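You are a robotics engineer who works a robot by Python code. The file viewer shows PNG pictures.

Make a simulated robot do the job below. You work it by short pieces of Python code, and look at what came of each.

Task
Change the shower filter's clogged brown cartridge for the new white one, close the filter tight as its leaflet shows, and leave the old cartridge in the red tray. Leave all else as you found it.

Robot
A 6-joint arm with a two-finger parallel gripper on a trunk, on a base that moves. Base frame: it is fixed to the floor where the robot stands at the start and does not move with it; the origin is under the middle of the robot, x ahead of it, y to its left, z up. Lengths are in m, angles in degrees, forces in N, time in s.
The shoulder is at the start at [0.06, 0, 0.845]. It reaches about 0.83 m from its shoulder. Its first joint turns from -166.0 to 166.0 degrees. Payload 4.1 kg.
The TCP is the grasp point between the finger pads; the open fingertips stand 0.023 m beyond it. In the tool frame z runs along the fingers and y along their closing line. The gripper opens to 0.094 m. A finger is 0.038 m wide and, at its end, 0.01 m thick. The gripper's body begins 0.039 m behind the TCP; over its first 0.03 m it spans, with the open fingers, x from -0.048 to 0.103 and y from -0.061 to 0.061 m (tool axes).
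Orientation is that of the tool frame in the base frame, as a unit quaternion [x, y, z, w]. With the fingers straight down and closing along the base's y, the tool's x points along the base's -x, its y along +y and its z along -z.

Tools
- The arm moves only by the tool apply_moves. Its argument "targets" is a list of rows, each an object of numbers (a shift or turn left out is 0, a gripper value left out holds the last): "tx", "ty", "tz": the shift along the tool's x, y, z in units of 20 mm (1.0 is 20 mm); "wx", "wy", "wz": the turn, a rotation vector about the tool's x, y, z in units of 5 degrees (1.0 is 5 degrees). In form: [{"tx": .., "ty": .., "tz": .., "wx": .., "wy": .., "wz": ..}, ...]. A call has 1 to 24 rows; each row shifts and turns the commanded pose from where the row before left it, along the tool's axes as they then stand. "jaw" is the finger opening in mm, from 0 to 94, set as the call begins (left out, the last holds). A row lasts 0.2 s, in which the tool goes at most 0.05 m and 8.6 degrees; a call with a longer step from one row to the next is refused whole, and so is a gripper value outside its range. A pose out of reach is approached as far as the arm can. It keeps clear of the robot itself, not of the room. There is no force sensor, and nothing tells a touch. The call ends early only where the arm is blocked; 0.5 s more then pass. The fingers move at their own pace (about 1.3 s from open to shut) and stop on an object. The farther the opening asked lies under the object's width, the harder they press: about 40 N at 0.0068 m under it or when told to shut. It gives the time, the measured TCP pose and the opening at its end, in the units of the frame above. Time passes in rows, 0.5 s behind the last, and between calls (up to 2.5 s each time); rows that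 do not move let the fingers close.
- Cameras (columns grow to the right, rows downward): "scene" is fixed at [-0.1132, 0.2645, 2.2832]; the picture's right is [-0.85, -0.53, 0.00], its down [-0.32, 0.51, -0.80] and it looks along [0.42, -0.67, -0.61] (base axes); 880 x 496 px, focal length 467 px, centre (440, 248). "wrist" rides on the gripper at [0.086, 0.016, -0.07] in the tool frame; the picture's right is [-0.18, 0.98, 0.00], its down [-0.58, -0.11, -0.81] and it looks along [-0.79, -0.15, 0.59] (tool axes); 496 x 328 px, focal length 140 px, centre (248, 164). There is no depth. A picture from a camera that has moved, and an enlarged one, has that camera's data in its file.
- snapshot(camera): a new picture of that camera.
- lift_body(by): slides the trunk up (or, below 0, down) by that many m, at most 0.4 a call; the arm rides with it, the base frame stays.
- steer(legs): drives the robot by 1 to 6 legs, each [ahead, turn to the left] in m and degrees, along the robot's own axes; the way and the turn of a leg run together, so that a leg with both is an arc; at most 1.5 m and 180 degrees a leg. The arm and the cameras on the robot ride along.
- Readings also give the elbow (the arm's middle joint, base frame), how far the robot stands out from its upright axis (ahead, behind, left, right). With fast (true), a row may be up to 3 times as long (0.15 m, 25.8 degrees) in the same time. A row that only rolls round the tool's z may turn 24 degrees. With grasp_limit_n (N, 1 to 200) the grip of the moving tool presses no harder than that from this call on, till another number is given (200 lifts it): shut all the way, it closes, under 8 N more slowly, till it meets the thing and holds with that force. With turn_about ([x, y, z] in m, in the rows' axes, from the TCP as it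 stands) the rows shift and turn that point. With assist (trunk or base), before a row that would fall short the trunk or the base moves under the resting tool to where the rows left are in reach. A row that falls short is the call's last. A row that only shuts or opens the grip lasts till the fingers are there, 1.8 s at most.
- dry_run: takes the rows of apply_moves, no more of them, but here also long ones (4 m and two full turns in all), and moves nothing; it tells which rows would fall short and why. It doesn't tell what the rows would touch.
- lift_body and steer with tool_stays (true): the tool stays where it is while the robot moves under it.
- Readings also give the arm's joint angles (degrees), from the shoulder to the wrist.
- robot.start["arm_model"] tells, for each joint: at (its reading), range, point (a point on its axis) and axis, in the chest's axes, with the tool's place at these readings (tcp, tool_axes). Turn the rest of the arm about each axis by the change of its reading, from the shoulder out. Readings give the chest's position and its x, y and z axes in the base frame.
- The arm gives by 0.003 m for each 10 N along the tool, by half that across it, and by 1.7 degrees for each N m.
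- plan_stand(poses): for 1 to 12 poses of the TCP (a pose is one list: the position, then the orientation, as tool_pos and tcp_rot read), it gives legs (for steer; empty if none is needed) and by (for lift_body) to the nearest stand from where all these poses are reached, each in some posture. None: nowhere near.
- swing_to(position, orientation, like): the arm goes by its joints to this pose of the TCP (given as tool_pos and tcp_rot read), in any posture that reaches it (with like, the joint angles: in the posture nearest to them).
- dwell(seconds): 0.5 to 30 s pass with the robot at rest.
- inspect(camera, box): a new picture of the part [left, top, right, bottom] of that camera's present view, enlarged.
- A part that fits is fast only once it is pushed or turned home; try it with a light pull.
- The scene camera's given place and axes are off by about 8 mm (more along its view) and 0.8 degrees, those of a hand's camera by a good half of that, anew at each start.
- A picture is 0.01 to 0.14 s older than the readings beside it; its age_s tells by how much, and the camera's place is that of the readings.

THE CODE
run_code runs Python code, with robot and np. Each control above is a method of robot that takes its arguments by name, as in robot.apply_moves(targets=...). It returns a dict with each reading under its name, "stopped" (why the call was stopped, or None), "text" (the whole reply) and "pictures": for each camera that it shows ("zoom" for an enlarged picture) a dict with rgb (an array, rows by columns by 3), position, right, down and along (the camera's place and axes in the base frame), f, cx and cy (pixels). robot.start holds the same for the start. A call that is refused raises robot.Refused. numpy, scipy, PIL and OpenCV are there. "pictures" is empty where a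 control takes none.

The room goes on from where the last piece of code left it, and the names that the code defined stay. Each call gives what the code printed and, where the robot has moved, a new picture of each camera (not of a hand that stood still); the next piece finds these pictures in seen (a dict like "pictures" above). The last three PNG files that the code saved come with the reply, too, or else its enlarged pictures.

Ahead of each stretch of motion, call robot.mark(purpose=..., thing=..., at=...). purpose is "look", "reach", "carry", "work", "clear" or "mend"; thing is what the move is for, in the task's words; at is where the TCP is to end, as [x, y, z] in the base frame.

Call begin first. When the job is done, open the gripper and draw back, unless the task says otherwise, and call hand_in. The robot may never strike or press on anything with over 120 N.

Request:
begin()

```text
The code runs in /workdir/runs/start0.
time_s: 0.0
tool_pos: [0.0218, -0.3554, 1.0599]
tcp_rot: [-0.001, 1.0, 0.0, 0.0]
gripper_width: 0.094
joint angles: [96.1, -1.4, 0.0, 84.1, 0.0, 97.3, -96.1]
elbow: [0.0573, -0.0302, 1.1587]
trunk travel left (down, up): [-0.275, 0.315]
robot x, y, heading: [-0.0003, -0.0006, -0.1]
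stands out: [0.255, 0.255, 0.268, 0.417]
chest position: [-0.0007, -0.0002, 0.8444]
chest axes: [[1.0, 0.0, 0.0001], [0.0, 1.0, 0.0], [-0.0001, 0.0, 1.0]]
at 0 s; pictures: scene, wrist
```

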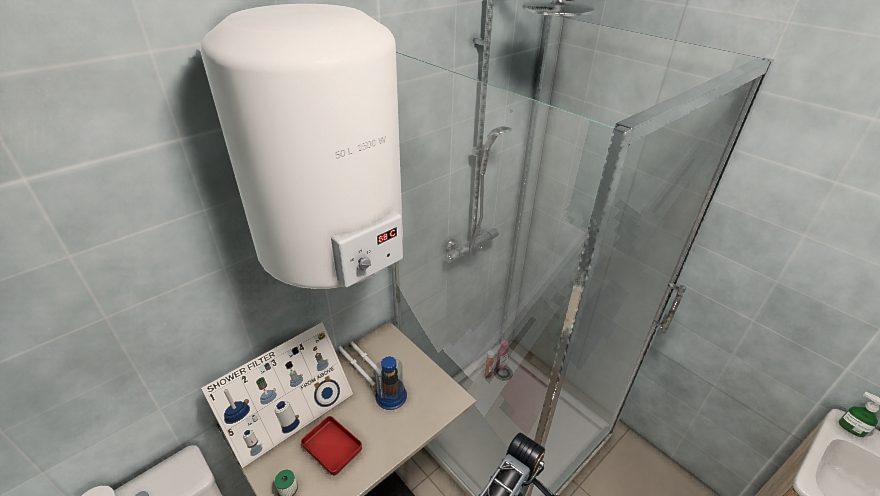

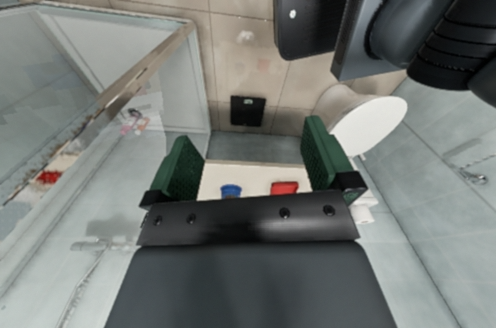

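```python
print(robot.start.keys())
for k,v in robot.start.items():
    if k not in('pictures',): print(k, v)
for c,p in robot.start['pictures'].items():
    print(c,{k:v for k,v in p.items() if k!='rgb'})
from PIL import Image
r=robot.inspect(camera='scene',box=[195,315,365,475])
Image.fromarray(r['pictures']['zoom']['rgb']).save('a.png')
print({k:v for k,v in r['pictures']['zoom'].items() if k!='rgb'}, r['pictures']['zoom']['rgb'].shape)
r=robot.inspect(camera='scene',box=[330,330,440,430])
Image.fromarray(r['pictures']['zoom']['rgb']).save('b.png')
r=robot.inspect(camera='scene',box=[240,400,380,496])
Image.fromarray(r['pictures']['zoom']['rgb']).save('c.png')
```

```text
dict_keys(['stopped', 'text', 'time_s', 'tool_pos', 'tcp_rot', 'gripper_width', 'joint angles', 'elbow', 'trunk travel left (down, up)', 'robot x, y, heading', 'stands out', 'chest position', 'chest axes', 'pictures', 'arm_model'])
stopped None
text time_s: 0.0
tool_pos: [0.0218, -0.3554, 1.0599]
tcp_rot: [-0.001, 1.0, 0.0, 0.0]
gripper_width: 0.094
joint angles: [96.1, -1.4, 0.0, 84.1, 0.0, 97.3, -96.1]
elbow: [0.0573, -0.0302, 1.1587]
trunk travel left (down, up): [-0.275, 0.315]
robot x, y, heading: [-0.0003, -0.0006, -0.1]
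stands out: [0.255, 0.255, 0.268, 0.417]
chest position: [-0.0007, -0.0002, 0.8444]
chest axes: [[1.0, 0.0, 0.0001], [0.0, 1.0, 0.0], [-0.0001, 0.0, 1.0]]
time_s 0.0
tool_pos [0.0218, -0.3554, 1.0599]
tcp_rot [-0.001, 1.0, 0.0, 0.0]
gripper_width 0.094
joint angles [96.1, -1.4, 0.0, 84.1, 0.0, 97.3, -96.1]
elbow [0.0573, -0.0302, 1.1587]
trunk travel left (down, up) [-0.275, 0.315]
robot x, y, heading [-0.0003, -0.0006, -0.1]
stands out [0.255, 0.255, 0.268, 0.417]
chest position [-0.0007, -0.0002, 0.8444]
chest axes [[1.0, 0.0, 0.0001], [0.0, 1.0, 0.0], [-0.0001, 0.0, 1.0]]
arm_model {'at': [96.08, -1.45, 0.0, 84.14, 0.0, 97.31, -96.08], 'range': [[-164.0, 164.0], [-84.0, 118.0], [0.0, 0.0], [2.0, 147.0], [-164.0, 164.0], [-115.0, 115.0], [-172.0, 172.0]], 'point': [[0.06, 0.0, -0.1608], [0.06, 0.0, 0.0001], [0.0603, 0.0024, 0.0937], [0.0571, -0.0282, 0.313], [0.0462, -0.1299, 0.3627], [0.0222, -0.3558, 0.3918], [0.0222, -0.3558, 0.3218]], 'axis': [[-0.0001, 0.0, -1.0], [0.9944, -0.1059, -0.0001], [0.0, 0.0, 0.0], [0.9944, -0.1059, -0.0001], [-0.1051, -0.9863, 0.1272], [0.9944, -0.1059, -0.0001], [-0.0001, 0.0, -1.0]], 'slides': [False, False, False, False, False, False, False], 'tcp': [0.0221, -0.3558, 0.2148], 'tool_axes': [[-1.0, 0.0, 0.0001], [0.0, 1.0, 0.0], [-0.0001, 0.0, -1.0]]}
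scene {'position': array([-0.1132,  0.2645,  2.2832]), 'right': array([-0.8465, -0.5324,  0.    ]), 'down': array([-0.3226,  0.5129, -0.7955]), 'along': array([ 0.4235, -0.6734, -0.6059]), 'f': 467.3, 'cx': 440.0, 'cy': 248.0, 'age_s': 0.102}
wrist {'position': array([-0.0645, -0.3399,  1.1297]), 'right': array([ 1.839e-01,  9.829e-01, -6.000e-04]), 'down': array([ 0.5811, -0.1082,  0.8066]), 'along': array([ 0.7928, -0.1486, -0.5911]), 'f': 140.1, 'cx': 248.0, 'cy': 164.0, 'age_s': 0.089}
{'position': array([-0.1132,  0.2645,  2.2832]), 'right': array([-0.8465, -0.5324,  0.    ]), 'down': array([-0.3226,  0.5129, -0.7955]), 'along': array([ 0.4235, -0.6734, -0.6059]), 'f': 1448.5, 'cx': 936.0, 'cy': -207.7, 'age_s': 0.102} (496, 880, 3)
at 0 s; pictures: a.png, b.png, c.png
```

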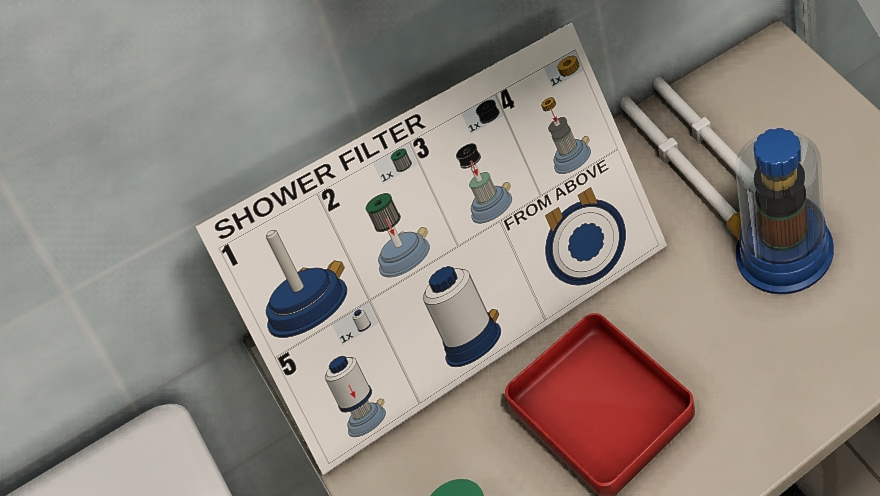

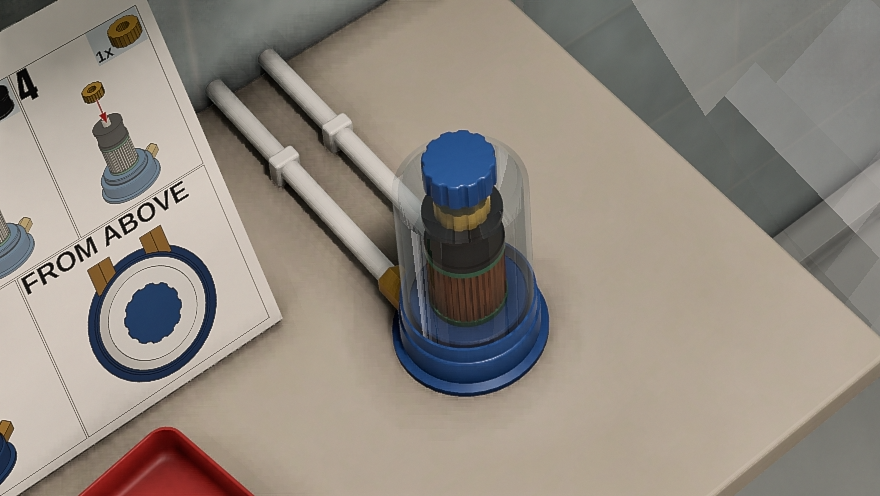

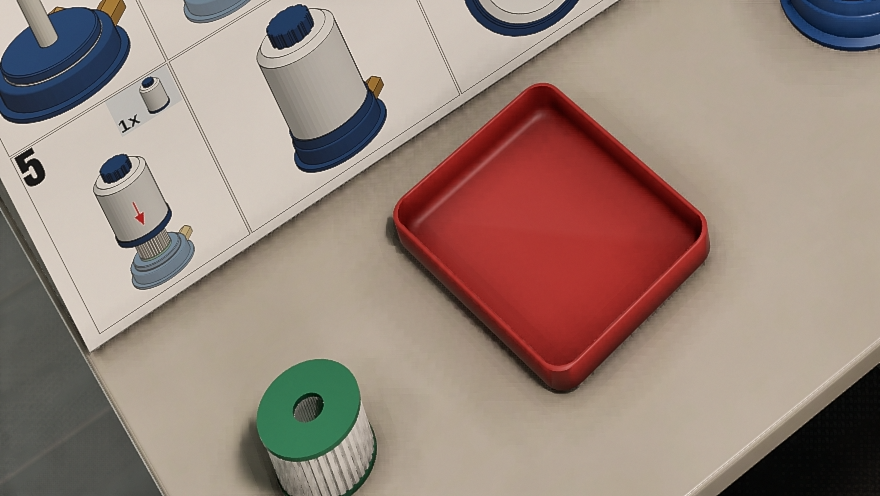

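```python
def zoom(cam,box,name):
    r=robot.inspect(camera=cam,box=box)
    p=r['pictures']['zoom']
    Image.fromarray(p['rgb']).save(name)
    return p
z1=zoom('scene',[200,355,290,425],'a.png')
z2=zoom('scene',[265,320,345,400],'b.png')
z3=zoom('scene',[360,350,420,415],'c.png')
```

```text
at 0 s; pictures: a.png, b.png, c.png
```

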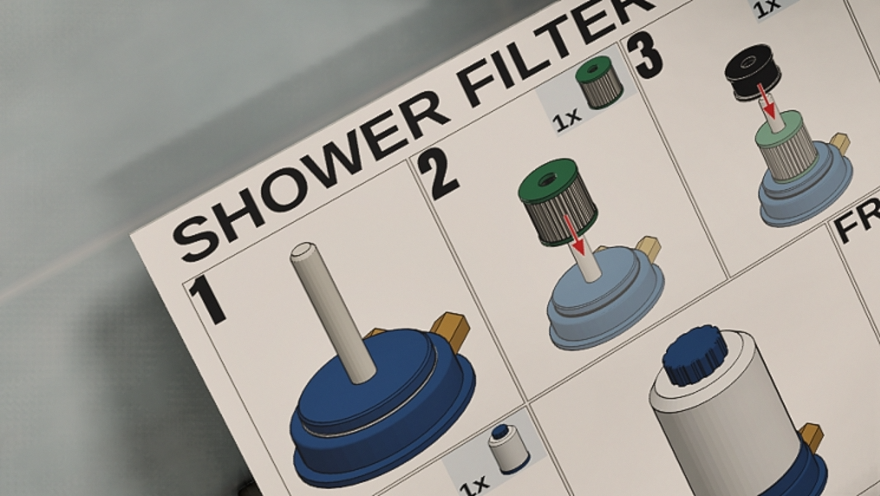

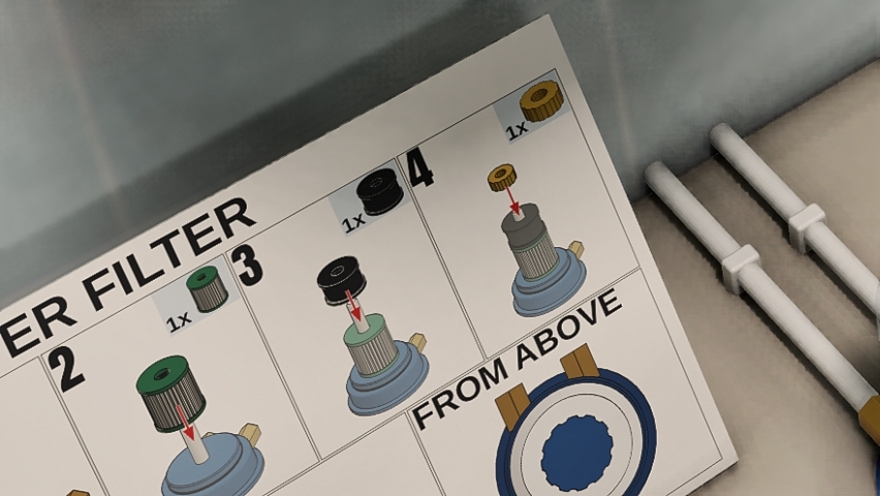

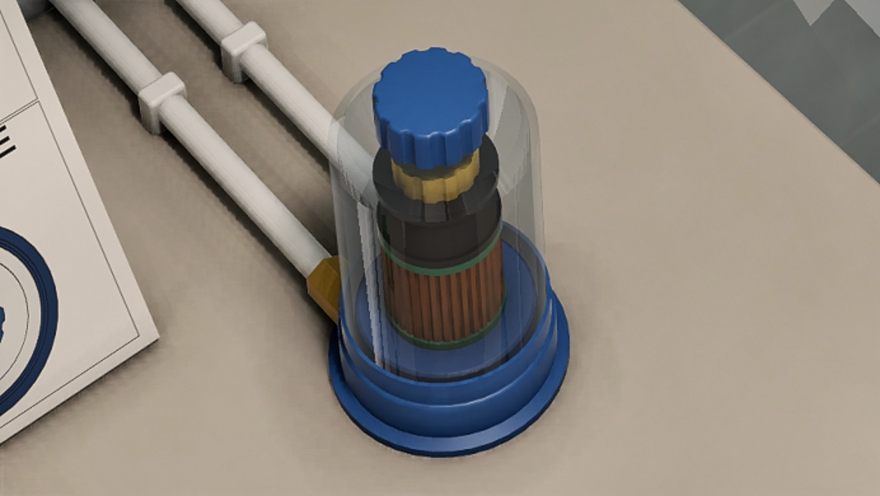

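```python
w1=zoom('wrist',[190,145,320,215],'a.png')
w2=zoom('wrist',[170,20,400,170],'b.png')
s4=zoom('scene',[230,300,560,496],'c.png')
print({k:v for k,v in w1.items() if k!='rgb'},w1['rgb'].shape)
print({k:v for k,v in s4.items() if k!='rgb'},s4['rgb'].shape)
print({k:v for k,v in z3.items() if k!='rgb'},z3['rgb'].shape)
```

```text
{'position': array([-0.0645, -0.3399,  1.1297]), 'right': array([ 1.839e-01,  9.829e-01, -6.000e-04]), 'down': array([ 0.5811, -0.1082,  0.8066]), 'along': array([ 0.7928, -0.1486, -0.5911]), 'f': 534.5, 'cx': 221.3, 'cy': 103.0, 'age_s': 0.089} (328, 496, 3)
{'position': array([-0.1132,  0.2645,  2.2832]), 'right': array([-0.8465, -0.5324,  0.    ]), 'down': array([-0.3226,  0.5129, -0.7955]), 'along': array([ 0.4235, -0.6734, -0.6059]), 'f': 1182.5, 'cx': 553.9, 'cy': -131.6, 'age_s': 0.102} (496, 880, 3)
{'position': array([-0.1132,  0.2645,  2.2832]), 'right': array([-0.8465, -0.5324,  0.    ]), 'down': array([-0.3226,  0.5129, -0.7955]), 'along': array([ 0.4235, -0.6734, -0.6059]), 'f': 3565.6, 'cx': 821.5, 'cy': -778.3, 'age_s': 0.102} (496, 880, 3)
at 0 s; pictures: a.png, b.png, c.png
```

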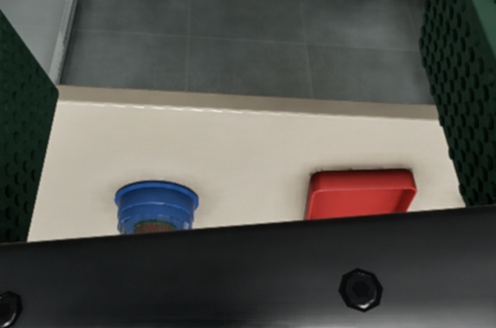

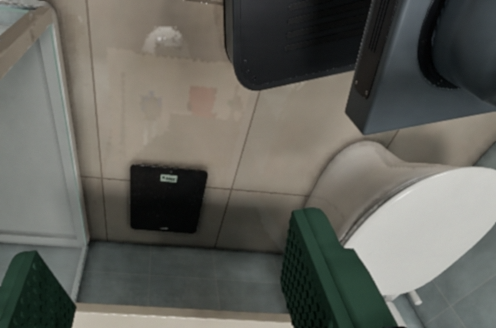

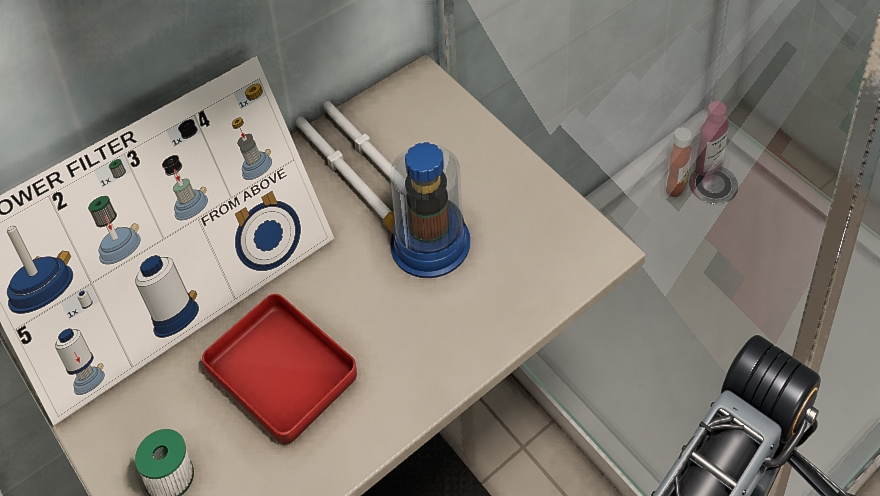

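```python
def ray(p,u,v):
    d=p['along']+p['right']*(u-p['cx'])/p['f']+p['down']*(v-p['cy'])/p['f']
    return np.array(p['position'],float), d/np.linalg.norm(d)
def atz(p,u,v,z):
    o,d=ray(p,u,v); return o+d*(z-o[2])/d[2]
def tri(*rays):
    A=np.zeros((3,3));b=np.zeros(3)
    for o,d in rays:
        M=np.eye(3)-np.outer(d,d);A+=M;b+=M@o
    x=np.linalg.solve(A,b)
    return x,[float(np.linalg.norm((np.eye(3)-np.outer(d,d))@(x-o))) for o,d in rays]
def proj(p,X):
    X=np.asarray(X,float)-p['position']
    z=X@p['along']
    return np.stack([p['cx']+p['f']*(X@p['right'])/z,p['cy']+p['f']*(X@p['down'])/z],-1)
np.set_printoptions(precision=4,suppress=True)
print('corner',tri(ray(s4,645,257),ray(w1,58,99)))
print('tray corner A',tri(ray(s4,356,366),ray(w1,312,187)))
print('tray corner B',tri(ray(s4,285,438),ray(w1,414,187)))
for z in (0.75,0.8,0.85):
    print(z,'corner',atz(s4,645,257,z),atz(w1,58,99,z),'base',atz(s4,430,243,z),atz(w1,157,200,z),'back corner',atz(s4,427,56,z))
```

```text
corner (array([ 0.304 , -0.5987,  0.8443]), [0.0361008149249688, 0.03610081492496874])
tray corner A (array([ 0.5683, -0.3285,  0.8018]), [0.01220309158846587, 0.01220309158846592])
tray corner B (array([ 0.5804, -0.2017,  0.8076]), [0.011273528274139025, 0.011273528274138954])
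0.75 corner [ 0.3327 -0.7004  0.75  ] [ 0.4013 -0.6249  0.75  ] base [ 0.6195 -0.5489  0.75  ] [ 0.6837 -0.5845  0.75  ] back corner [ 0.8568 -0.8557  0.75  ]
0.8 corner [ 0.3182 -0.669   0.8   ] [ 0.3399 -0.5874  0.8   ] base [ 0.5956 -0.5224  0.8   ] [ 0.5851 -0.5523  0.8   ] back corner [ 0.8251 -0.8192  0.8   ]
0.85 corner [ 0.3037 -0.6375  0.85  ] [ 0.2786 -0.5498  0.85  ] base [ 0.5717 -0.4958  0.85  ] [ 0.4866 -0.5201  0.85  ] back corner [ 0.7935 -0.7826  0.85  ]
at 0 s; pictures: none, as the robot has not moved
```

```python
S=robot.start['pictures']['scene']; W0=robot.start['pictures']['wrist']
z=0.8
for n,(u,v) in dict(frontR=(645,257),backR=(427,56),front_mid=(350,496),backL=(48,425),left_low=(90,496),leafBR=(333,239),leafBL=(57,421),trayT=(275,299),trayR=(356,372),trayB=(285,443),trayL=(203,365),base=(430,243),newc=(166,480)).items():
    print(n,atz(s4,u,v,z))
print('wrist edge',atz(w1,60,99,z),atz(w1,436,118,z))
h=zoom('scene',[180,0,480,320],'a.png')
print({k:v for k,v in h.items() if k!='rgb'},h['rgb'].shape)
n1=zoom('scene',[255,455,320,496],'b.png')
print({k:v for k,v in n1.items() if k!='rgb'},n1['rgb'].shape)
rb=zoom('scene',[440,400,620,496],'c.png')
```

```text
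frontR [ 0.3182 -0.669   0.8   ]
backR [ 0.8251 -0.8192  0.8   ]
front_mid [ 0.4613 -0.1818  0.8   ]
backL [ 0.8457 -0.0445  0.8   ]
left_low [ 0.7298 -0.013   0.8   ]
leafBR [ 0.7202 -0.4521  0.8   ]
leafBL [ 0.8402 -0.0541  0.8   ]
trayT [ 0.7243 -0.3335  0.8   ]
trayR [ 0.5584 -0.3099  0.8   ]
trayB [ 0.5731 -0.1885  0.8   ]
trayL [ 0.7376 -0.2089  0.8   ]
base [ 0.5956 -0.5224  0.8   ]
newc [ 0.6658 -0.0759  0.8   ]
wrist edge [ 0.3403 -0.5853  0.8   ] [ 0.4474 -0.1989  0.8   ]
{'position': array([-0.1132,  0.2645,  2.2832]), 'right': array([-0.8465, -0.5324,  0.    ]), 'down': array([-0.3226,  0.5129, -0.7955]), 'along': array([ 0.4235, -0.6734, -0.6059]), 'f': 724.3, 'cx': 610.5, 'cy': 384.4, 'age_s': 0.102} (496, 880, 3)
{'position': array([-0.1132,  0.2645,  2.2832]), 'right': array([-0.8465, -0.5324,  0.    ]), 'down': array([-0.3226,  0.5129, -0.7955]), 'along': array([ 0.4235, -0.6734, -0.6059]), 'f': 5652.8, 'cx': 2284.9, 'cy': -2504.2, 'age_s': 0.102} (496, 880, 3)
at 0 s; pictures: a.png, b.png, c.png
```

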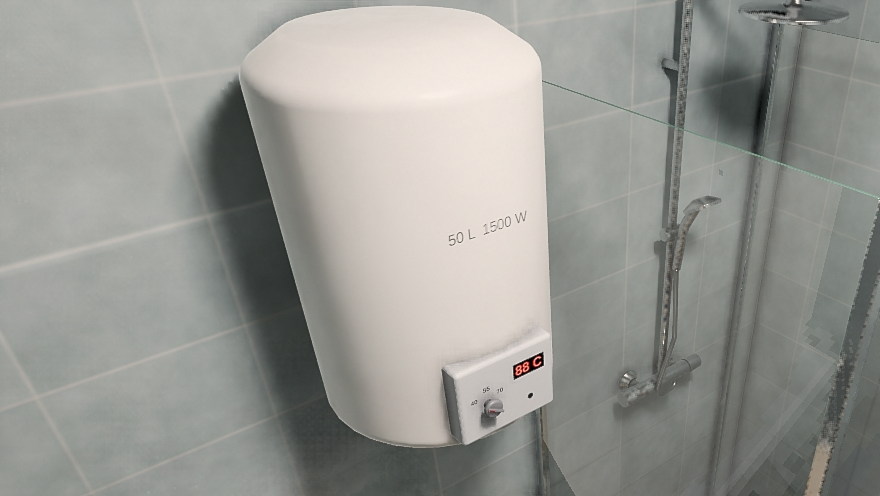

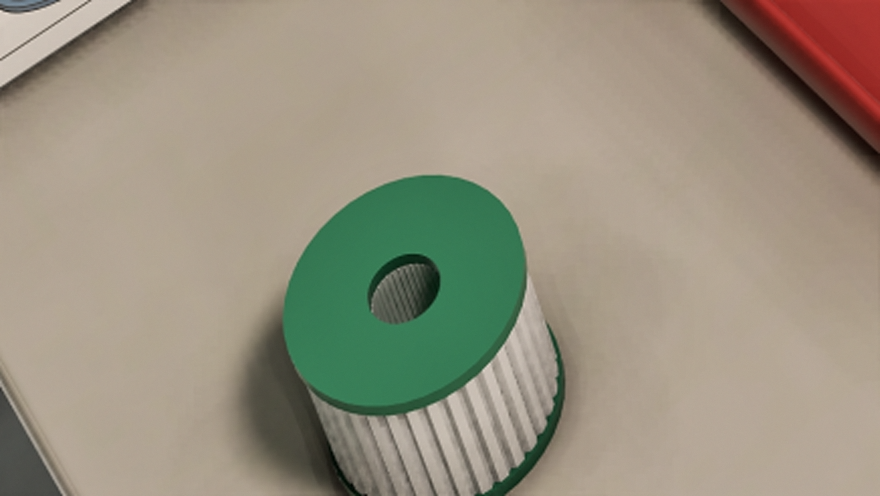

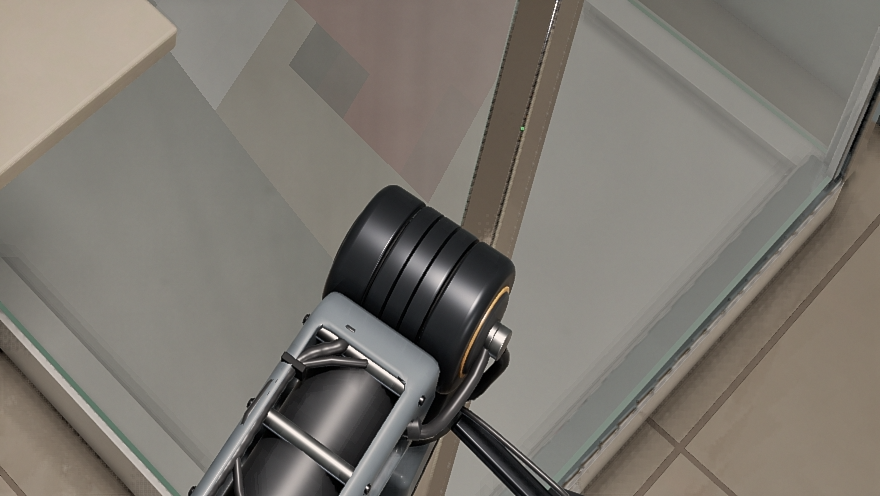

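```python
th=np.radians(-16.4); N=np.array([np.cos(th),np.sin(th),0]); T=np.array([-np.sin(th),np.cos(th),0])
def nt(p): return np.array([p@N,p@T,p[2]])
az=[]
for (u,v) in [(243,95),(290,262),(328,400),(542,80),(547,200),(551,325)]:
    o,d=ray(h,u,v); az.append(np.degrees(np.arctan2(d[1],d[0]))); 
print(az)
a1,a2=np.mean(az[:3]),np.mean(az[3:]); am=np.radians((a1+a2)/2); hw=np.radians(abs(a1-a2)/2)
o=S['position']
for wall in (1.02,1.0):
    dvec=np.array([np.cos(am),np.sin(am),0])
    D=(wall-o@N)/(dvec@N+np.sin(hw)); r=D*np.sin(hw); c=o+D*dvec
    print('axis',c,nt(c),'r',r)
    oo,d=ray(h,420,446); 
    # nearest rim point
    for rr in (r,r*0.9):
        t=(D-rr)/np.hypot(d[0],d[1]); print('bottom',(oo+t*d))
    # control box corners, on plane n = axis - r - 0.03
    for (u,v) in [(464,444),(553,399)]:
        oo,d=ray(h,u,v); t=((c@N-r-0.03)-oo@N)/(d@N); print('box',oo+t*d,nt(oo+t*d))
# filter
from scipy.optimize import least_squares
def circ(c,r,n=200):
    a=np.linspace(0,2*np.pi,n); return np.stack([c[0]+r*np.cos(a),c[1]+r*np.sin(a),np.full(n,c[2])],1)
def fitcirc(p,pts,z):
    P=np.array([atz(p,u,v,z) for u,v in pts])
    f=lambda x: np.hypot(P[:,0]-x[0],P[:,1]-x[1])-x[2]
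    s=least_squares(f,[*P[:,:2].mean(0),0.03]); return s.x,np.abs(s.fun).max()
print('flange',fitcirc(z3,[(329,355),(340,400),(380,440),(450,456),(510,440),(555,400),(569,350),(560,300)],0.8))
for zz in (0.96,0.98,1.0,1.02,1.04):
    print(zz,'knob',fitcirc(z3,[(373,95),(385,65),(432,47),(475,65),(488,97),(470,128),(430,139),(390,126)],zz))
for zz in (0.84,0.85,0.86,0.87):
    print(zz,'new top',fitcirc(n1,[(283,320),(310,245),(365,192),(435,175),(500,200),(526,260),(500,335),(440,390),(370,406),(305,378)],zz), fitcirc(n1,[(368,295),(385,265),(415,254),(440,281),(425,312),(393,324)],zz))
print('new bottom',fitcirc(n1,[(565,375),(555,420),(530,460),(490,494),(555,335),(337,480)],0.8))
```

```text
[np.float64(-31.774577488972238), np.float64(-31.598724973069604), np.float64(-31.33870483802525), np.float64(-52.687455862852396), np.float64(-52.559817779870635), np.float64(-52.28264085836232)]
axis [ 0.7118 -0.4794  2.2832] [ 0.8182 -0.2589  2.2832] r 0.20184991537974822
bottom [ 0.5995 -0.2997  1.5073]
bottom [ 0.6153 -0.3122  1.4901]
box [ 0.5179 -0.317   1.5375] [ 0.5863 -0.1579  1.5375]
box [ 0.4692 -0.4822  1.5351] [ 0.5863 -0.3301  1.5351]
axis [ 0.6981 -0.467   2.2832] [ 0.8015 -0.2509  2.2832] r 0.1984949027579215
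bottom [ 0.5876 -0.2903  1.5202]
bottom [ 0.6032 -0.3026  1.5033]
box [ 0.507  -0.3069  1.5504] [ 0.573  -0.1513  1.5504]
box [ 0.4592 -0.4693  1.548 ] [ 0.573  -0.3206  1.548 ]
flange (array([ 0.5947, -0.5236,  0.0584]), np.float64(0.0011991307088532258))
0.96 knob (array([ 0.6102, -0.5453,  0.0267]), np.float64(0.0015488195423373034))
0.98 knob (array([ 0.5992, -0.533 ,  0.0263]), np.float64(0.001525409333516494))
1.0 knob (array([ 0.5883, -0.5208,  0.0259]), np.float64(0.001501999124962062))
1.02 knob (array([ 0.5774, -0.5085,  0.0255]), np.float64(0.001478588916224783))
1.04 knob (array([ 0.5664, -0.4963,  0.0251]), np.float64(0.0014551787075176431))
0.84 new top (array([ 0.6751, -0.0865,  0.0298]), np.float64(0.0004590303820089618)) (array([ 0.6752, -0.0863,  0.009 ]), np.float64(8.37461296419803e-05))
0.85 new top (array([ 0.6697, -0.084 ,  0.0296]), np.float64(0.00045584973910678395)) (array([ 0.6698, -0.0839,  0.0089]), np.float64(8.316584887120386e-05))
0.86 new top (array([ 0.6642, -0.0816,  0.0294]), np.float64(0.00045266909612860784)) (array([ 0.6643, -0.0814,  0.0088]), np.float64(8.258556809567427e-05))
0.87 new top (array([ 0.6588, -0.0792,  0.0292]), np.float64(0.0004494884531791969)) (array([ 0.6588, -0.079 ,  0.0088]), np.float64(8.200528732323943e-05))
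new bottom (array([ 0.6665, -0.0814,  0.03  ]), np.float64(0.0003658675323218452))
at 0 s; pictures: none, as the robot has not moved
```

```python
import cv2
def front_h(p,u,v,c,r):
    o,d=ray(p,u,v)
    # first hit with vertical cylinder
    a=d[0]**2+d[1]**2; b=2*((o[0]-c[0])*d[0]+(o[1]-c[1])*d[1]); cc=(o[0]-c[0])**2+(o[1]-c[1])**2-r*r
    t=(-b-np.sqrt(max(b*b-4*a*cc,0)))/(2*a); return (o+t*d)[2]
z5=zoom('scene',[368,352,412,396],'a.png')
F=np.array([0.5947,-0.5236])
for n,(u,v,r) in dict(cart_bot=(445,349,.0297),cart_top=(440,268,.0297),spacer_top=(437,213,.0297),nut_bot=(436,204,.021),knob_bot=(434,170,.026),knob_top=(431,139,.026),ring_top=(447,382,.049),ring_bot=(448,405,.051),b2=(449,436,.051)).items():
    print(n,front_h(z3,u,v,F,r)-0.8)
im=z3['rgb'].copy()
im=cv2.resize(im[20:480,290:610],None,fx=2.5,fy=2.5,interpolation=cv2.INTER_CUBIC)
Image.fromarray(im).save('b.png')
# leaflet rectified
ls=zoom('scene',[200,320,360,470],'c.png')
print({k:v for k,v in ls.items() if k!='rgb'})
```

```text
cart_bot 0.0430543421908125
cart_top 0.10458915304625727
spacer_top 0.1447407402455978
nut_bot 0.1399909340644554
knob_bot 0.17064722673349997
knob_top 0.1924465653928893
ring_top 0.044734310201237415
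ring_bot 0.02967018457926729
b2 0.005143616406058982
{'position': array([-0.1132,  0.2645,  2.2832]), 'right': array([-0.8465, -0.5324,  0.    ]), 'down': array([-0.3226,  0.5129, -0.7955]), 'along': array([ 0.4235, -0.6734, -0.6059]), 'f': 1545.1, 'cx': 969.1, 'cy': -238.1, 'age_s': 0.102}
at 0 s; pictures: a.png, b.png, c.png
```

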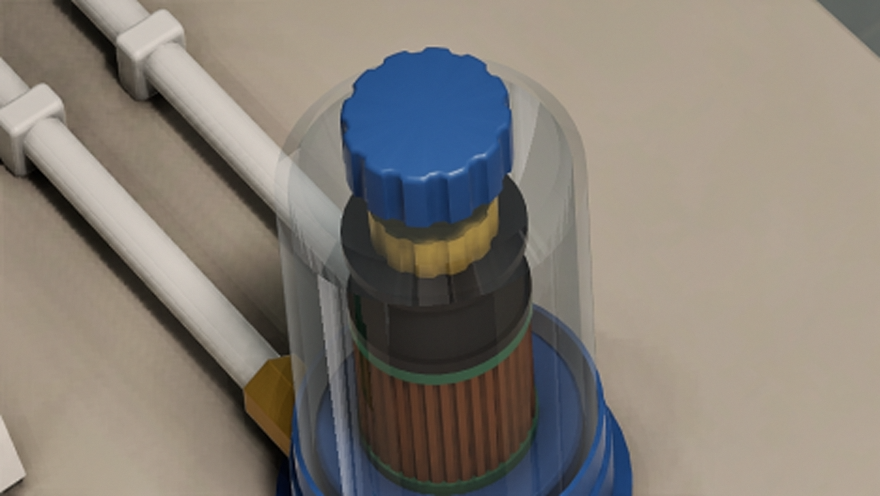

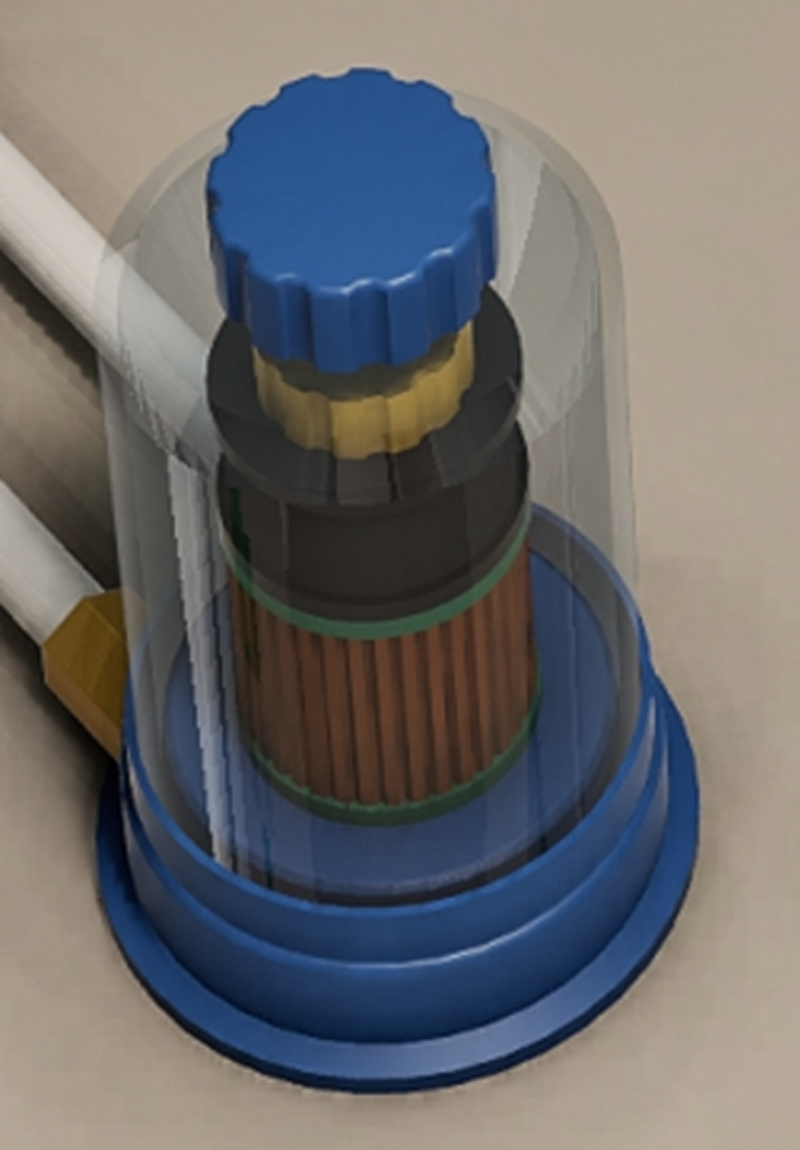

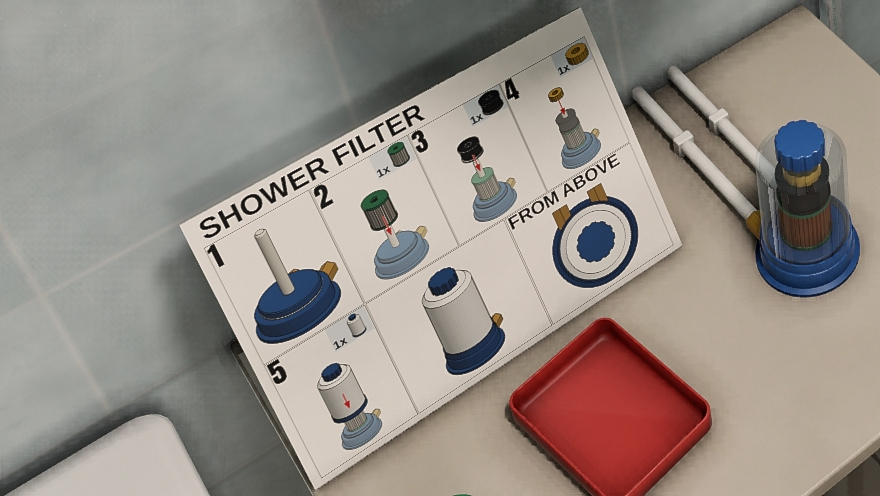

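```python
from scipy.spatial.transform import Rotation as Rot, Slerp
AM=robot.start['arm_model']
def fk_chest(q):
    p=np.array(AM['tcp']); R=np.array(AM['tool_axes']).T
    for i in range(6,-1,-1):
        ax=np.array(AM['axis'][i],float)
        if np.linalg.norm(ax)<.5: continue
        Ri=Rot.from_rotvec(ax/np.linalg.norm(ax)*np.radians(q[i]-AM['at'][i])).as_matrix()
        c=np.array(AM['point'][i]); p=c+Ri@(p-c); R=Ri@R
    return p,R
def ik(p,R,cp,cR,q0):
    pl=cR.T@(np.array(p)-cp); Rl=cR.T@R
    idx=[0,1,3,4,5,6]
    def f(x):
        q=np.zeros(7);q[idx]=x; a,b=fk_chest(q)
        return np.r_[a-pl,0.2*Rot.from_matrix(b.T@Rl).as_rotvec()]
    s=least_squares(f,np.array(q0,float)[idx]); q=np.zeros(7);q[idx]=s.x
    return q.round(1),round(float(np.linalg.norm(s.fun)),4)
def Rz(a): return Rot.from_euler('z',a,degrees=True).as_matrix()
RD=np.diag([-1.,1,-1])
def down(yaw): return Rz(yaw)@RD     # yaw = direction in which the hand camera faces
cp=np.array([0.206,-0.067,1.045]); cR=Rz(-36)
for nm,p in dict(knob=[.595,-.524,.99],lift=[.595,-.524,1.14],cart=[.595,-.524,.9],new=[.666,-.081,.85],tray=[.648,-.26,.86],put=[.43,-.59,.96]).items():
    print(nm,ik(p,down(-50),cp,cR,[10,30,0,80,0,70,0]))
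print('shower corner',nt(atz(W0,190,22,0.05)),nt(atz(W0,212,130,0.05)),'scale',nt(atz(W0,231,96,0.03)),nt(atz(W0,266,98,0.03)),'toilet',nt(atz(W0,330,125,0.42)),nt(atz(W0,360,103,0.42)))
```

```text
knob (array([15.1, 37.7,  0. , 76.2,  0. , 66.2, -1.1]), 0.0)
lift (array([15.1, 34.1,  0. , 56.3,  0. , 89.6, -1.1]), 0.0)
cart (array([15.1, 44.8,  0. , 80.3,  0. , 54.9, -1.1]), 0.0)
new (array([-38.9,  32.4,   0. , 114.5,  -0. ,  33.1,  52.9]), 0.0)
tray (array([-14.1,  32.4,   0. , 111.9,  -0. ,  35.7,  28.1]), 0.0)
put (array([ 34.2,  35.4,   0. ,  85.3,   0. ,  59.2, -20.2]), 0.0)
shower corner [ 0.2245 -0.6445  0.05  ] [ 0.9753 -0.6036  0.05  ] scale [ 0.6266 -0.4212  0.03  ] [ 0.6144 -0.1397  0.03  ] toilet [0.5382 0.2183 0.42  ] [0.3846 0.2958 0.42  ]
at 0 s; pictures: none, as the robot has not moved
```

```python
def show(r):
    print({k:r[k] for k in ('stopped','time_s','tool_pos','tcp_rot','gripper_width','joint angles','robot x, y, heading','chest position') if k in r})
robot.mark(purpose='reach',thing="shower filter's housing",at=[0.595,-0.524,0.985])
r=robot.lift_body(by=0.2,tool_stays=True); show(r)
r=robot.steer(legs=[[0.22,-36]]); show(r); print(r['text'])
last=r
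```

```text
{'stopped': None, 'time_s': 3.5, 'tool_pos': [0.0222, -0.3568, 1.058], 'tcp_rot': [-0.001, 1.0, 0.0, 0.0], 'gripper_width': 0.094, 'joint angles': [96.1, 0.9, 0.0, 115.9, 0.0, 63.3, -96.1], 'robot x, y, heading': [-0.0003, -0.0006, -0.1], 'chest position': [-0.0002, -0.0001, 1.0438]}
{'stopped': None, 'time_s': 5.7, 'tool_pos': [0.0079, -0.3654, 1.0589], 'tcp_rot': [0.323, 0.946, 0.0, -0.001], 'gripper_width': 0.094, 'joint angles': [96.1, 0.8, 0.0, 115.9, 0.0, 63.3, -96.1], 'robot x, y, heading': [0.2084, -0.0718, -37.5], 'chest position': [0.2062, -0.0704, 1.0441]}
time_s: 5.7
tool_pos: [0.0079, -0.3654, 1.0589]
tcp_rot: [0.323, 0.946, 0.0, -0.001]
gripper_width: 0.094
joint angles: [96.1, 0.8, 0.0, 115.9, 0.0, 63.3, -96.1]
elbow: [0.2277, -0.1375, 1.357]
trunk travel left (down, up): [-0.474, 0.116]
robot x, y, heading: [0.2084, -0.0718, -37.5]
stands out: [0.264, 0.262, 0.268, 0.417]
chest position: [0.2062, -0.0704, 1.0441]
chest axes: [[0.7927, -0.6097, 0.0004], [0.6097, 0.7927, 0.0], [-0.0003, 0.0002, 1.0]]
at 6 s; pictures: scene, wrist
```

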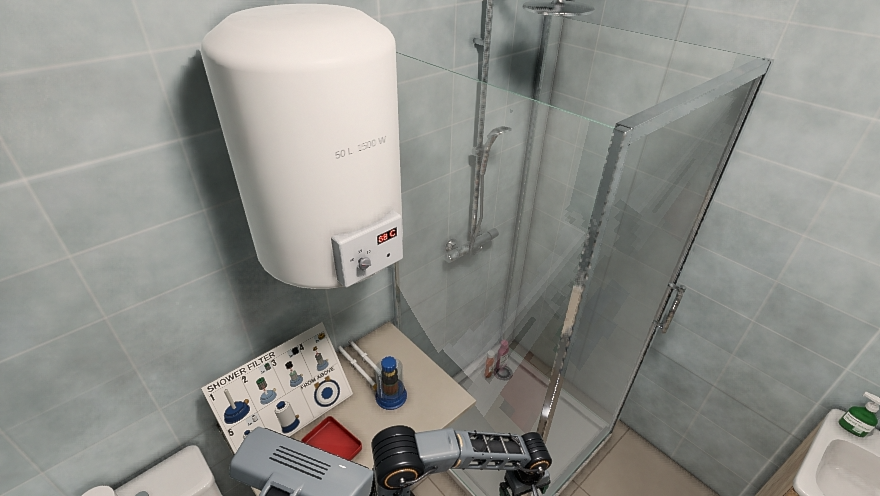

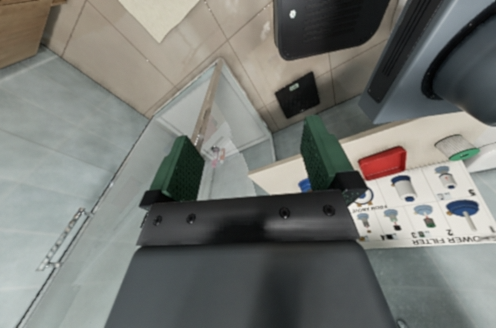

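```python
def pose(r): return np.array(r['tool_pos'],float),Rot.from_quat(r['tcp_rot']).as_matrix()
def yaw_of(R): return float(np.degrees(np.arctan2(-R[1,0],-R[0,0])))
CMD=list(pose(last)); LOG=[]; VIEWS={}
def rows_for(wps,start=None):
    p,R=start or CMD; out=[]
    for p2,R2 in wps:
        d=R.T@(np.array(p2)-p)/0.02; w=np.degrees(Rot.from_matrix(R.T@R2).as_rotvec())/5
        d[np.abs(d)<1e-6]=0; w[np.abs(w)<1e-6]=0
        out.append(dict(zip(('tx','ty','tz','wx','wy','wz'),[float(x) for x in (*d,*w)]))); p,R=np.array(p2,float),R2
    return out
def seg(p0,R0,p1,R1,v=0.045,w=8.0,n=None,ease=True):
    p0=np.array(p0,float);p1=np.array(p1,float)
    rv=Rot.from_matrix(R0.T@R1).as_rotvec(); L=np.linalg.norm(p1-p0); A=np.degrees(np.linalg.norm(rv))
    m=max(L/v,A/w)
    if n is None: n=max(1,int(np.ceil(m+(1 if ease and m>1 else 0))))
    st=np.ones(n)
    if ease and n>2: st[0]=st[-1]=0.5
    s=np.cumsum(st)/st.sum()
    return [(p0+(p1-p0)*k,R0@Rot.from_rotvec(rv*k).as_matrix()) for k in s]
def run(wps,name=None,**kw):
    global last
    for i in range(0,len(wps),24):
        ch=wps[i:i+24]
        r=robot.apply_moves(targets=rows_for(ch),**kw); last=r
        CMD[0],CMD[1]=np.array(ch[-1][0],float),ch[-1][1]
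        p,R=pose(r); e=(p-CMD[0])*1000; er=np.degrees(Rot.from_matrix(R@CMD[1].T).as_rotvec())
        print('t',r['time_s'],'p',p,'yaw %.1f'%yaw_of(R),'err mm',e.round(1),'deg',er.round(1),'w',r['gripper_width'],'q',r['joint angles'],'STOP %s'%r['stopped'] if r['stopped'] else '')
        LOG.append((name,r))
        if r['stopped']: print(r['text']); break
    return r
def go(p,R,v=0.045,w=8.0,n=None,**kw): return run(seg(CMD[0],CMD[1],p,R,v,w,n),**kw)
r=go([0.46,-0.49,1.075],down(-80))
print(r['text']); print(r['pictures'].keys())
VIEWS['a']=(r,r['pictures']['wrist'])
```

```text
t 8.6 p [ 0.4586 -0.4899  1.0763] yaw -80.0 err mm [-1.4  0.1  1.3] deg [-0.2 -0.1 -0. ] w 0.094 q [24.3, 13.1, 0.0, 97.7, 0.1, 69.0, 18.2] 
time_s: 8.6
tool_pos: [0.4586, -0.4899, 1.0763]
tcp_rot: [0.643, 0.766, -0.001, 0.002]
gripper_width: 0.094
joint angles: [24.3, 13.1, 0.0, 97.7, 0.1, 69.0, 18.2]
elbow: [0.3051, -0.2003, 1.3394]
joints allow a turn about the tool's z of: [150.0, -190.0]
trunk travel left (down, up): [-0.474, 0.116]
robot x, y, heading: [0.2082, -0.0716, -37.5]
stands out: [0.512, 0.262, 0.268, 0.268]
chest position: [0.2062, -0.0704, 1.0441]
chest axes: [[0.7924, -0.61, 0.0001], [0.61, 0.7924, 0.0], [-0.0001, 0.0, 1.0]]
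dict_keys([])
Traceback (most recent call last):
  File "code10", line 34, in <module>
    VIEWS['a']=(r,r['pictures']['wrist'])
                  ~~~~~~~~~~~~~^^^^^^^^^
KeyError: 'wrist'
at 9 s; pictures: scene, wrist
```

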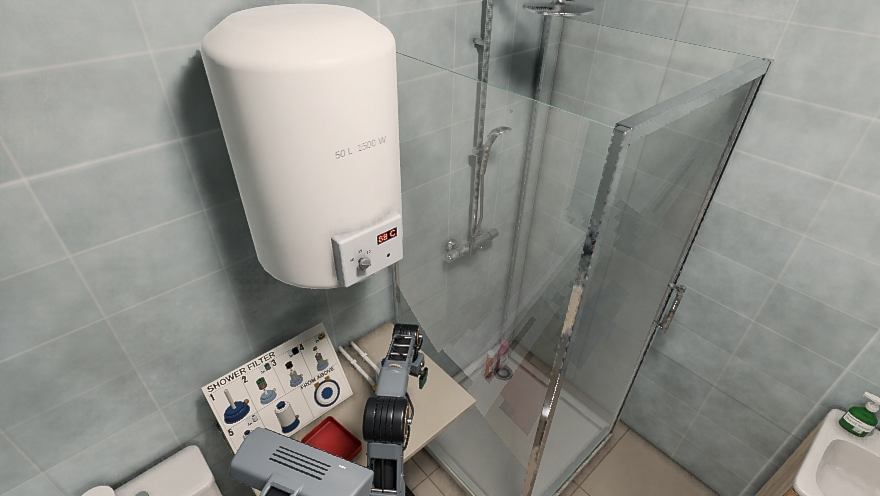

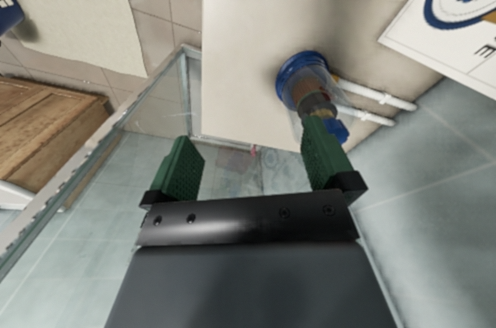

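```python
def mosaic(name,k=3):
    # whole wrist picture at k times the size, from tiles
    W,H=496,328; big=np.zeros((H*k,W*k,3),np.uint8); base=robot.snapshot(camera='wrist'); p0=base['pictures']['wrist']
    f=p0['f']*k; cx=p0['cx']*k; cy=p0['cy']*k
    for i in range(k):
        for j in range(k):
            if j*H/k>250: continue
            z=robot.inspect(camera='wrist',box=[i*W/k,j*H/k,(i+1)*W/k,(j+1)*H/k])['pictures']['zoom']
            s=f/z['f']; M=np.array([[s,0,cx-s*z['cx']+(s-1)*.5],[0,s,cy-s*z['cy']+(s-1)*.5]])
            im=cv2.warpAffine(z['rgb'],M,(W*k,H*k),flags=cv2.INTER_LINEAR,borderMode=cv2.BORDER_REPLICATE)
            big[j*H:(j+1)*H,i*W:(i+1)*W]=im[j*H:(j+1)*H,i*W:(i+1)*W]
    p=dict(p0); p.update(rgb=big,f=f,cx=cx,cy=cy,tool=pose(last)); VIEWS[name]=p
    return p
def wz(box,name=None,file=None,up=2):
    p=dict(robot.inspect(camera='wrist',box=box)['pictures']['zoom']); p['tool']=pose(last)
    if up!=1:
        p['rgb']=cv2.resize(p['rgb'],None,fx=up,fy=up,interpolation=cv2.INTER_CUBIC); p['f']*=up;p['cx']*=up;p['cy']*=up
    if name: VIEWS[name]=p
    if file: Image.fromarray(p['rgb']).save(file)
    return p
def save(p,file): Image.fromarray(p['rgb'] if isinstance(p,dict) else p).save(file)
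a=mosaic('a'); save(a,'a.png')
az_=wz([245,40,405,146],'az','b.png')
print({k:v for k,v in az_.items() if k!='rgb'})
```

```text
{'position': array([ 0.4609, -0.4021,  1.1473]), 'right': array([ 0.9999, -0.0103,  0.0023]), 'down': array([-0.008 , -0.5916,  0.8062]), 'along': array([-0.0069, -0.8062, -0.5917]), 'f': 867.0, 'cx': 19.4, 'cy': 767.4, 'age_s': 0.087, 'tool': (array([ 0.4586, -0.4899,  1.0763]), array([[-0.1733,  0.9849,  0.0018],
       [ 0.9849,  0.1733, -0.0041],
       [-0.0043,  0.001 , -1.    ]]))}
at 9 s; pictures: a.png, b.png
```

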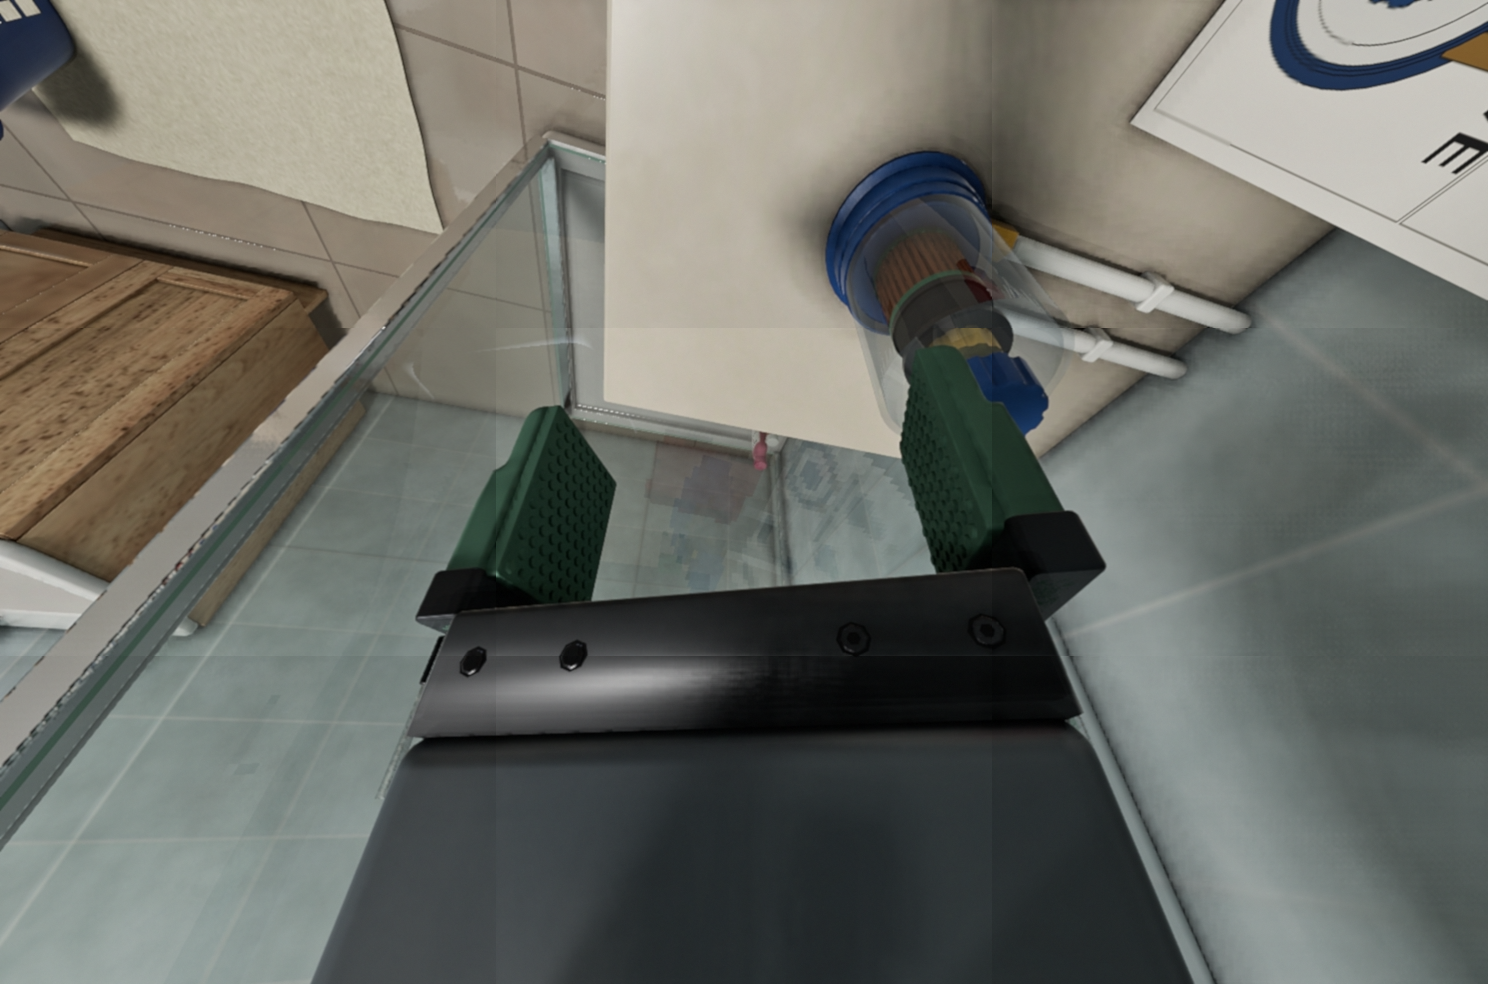

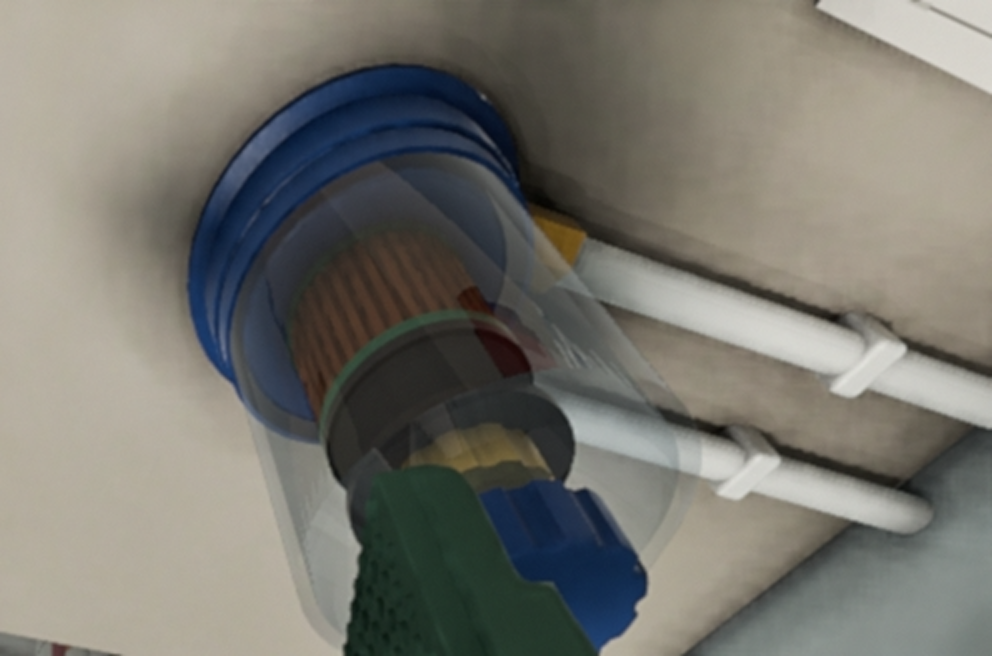

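```python
print('corner',tri(ray(s4,645,257),ray(a,604,401)))
print('leaf',tri(ray(z3,159,339),ray(a,1131,123)))
fl=[(232,383),(197,335),(188,280),(200,220),(240,150),(300,95),(395,64),(460,78),(505,118),(519,170)]
for z in (0.78,0.79,0.8,0.81,0.82): print(z,fitcirc(az_,fl,z), fitcirc(z3,[(329,355),(340,400),(380,440),(450,456),(510,440),(555,400),(569,350),(560,300)],z))
# fingers in tool frame -> picture
p,R=a['tool']
for y in (-.047,.047):
    for x in (-.019,.019):
        print(x,y,proj(a,p+R@np.array([x,y,.023])))
```

```text
corner (array([ 0.3175, -0.6702,  0.8226]), [0.013646248419489151, 0.013646248419489198])
leaf (array([ 0.7779, -0.5038,  0.6978]), [0.0017827546229655235, 0.0017827546229655078])
0.78 (array([ 0.5906, -0.5622,  0.0626]), np.float64(0.00035916407616784496)) (array([ 0.6042, -0.5343,  0.0592]), np.float64(0.0012153002170430041))
0.79 (array([ 0.587 , -0.5578,  0.0609]), np.float64(0.0003493855823804848)) (array([ 0.5994, -0.529 ,  0.0588]), np.float64(0.0012072154630428794))
0.8 (array([ 0.5835, -0.5535,  0.0592]), np.float64(0.0003396070886293595)) (array([ 0.5947, -0.5236,  0.0584]), np.float64(0.0011991307088532258))
0.81 (array([ 0.58  , -0.5491,  0.0575]), np.float64(0.00032982859486928306)) (array([ 0.5899, -0.5183,  0.058 ]), np.float64(0.001191045954642235))
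0.82 (array([ 0.5764, -0.5448,  0.0558]), np.float64(0.0003200501011752094)) (array([ 0.5851, -0.513 ,  0.0576]), np.float64(0.0011829612005579554))
-0.019 -0.047 [618.5937 470.7425]
0.019 -0.047 [562.0457 386.4665]
-0.019 0.047 [894.2492 436.4024]
0.019 0.047 [909.3836 331.1204]
at 9 s; pictures: none, as the robot has not moved
```

```python
r=go([0.57,-0.545,1.06],down(-145))
b=mosaic('b'); save(b,'a.png')
bz=wz([170,20,330,126],'bz','b.png')
```

```text
t 11.0 p [ 0.57   -0.5448  1.0611] yaw -145.0 err mm [0.  0.2 1.1] deg [ 0.  -0.1  0. ] w 0.094 q [16.7, 33.7, 0.0, 70.1, 0.1, 76.1, 90.6]
at 11 s; pictures: scene, wrist, a.png, b.png
```

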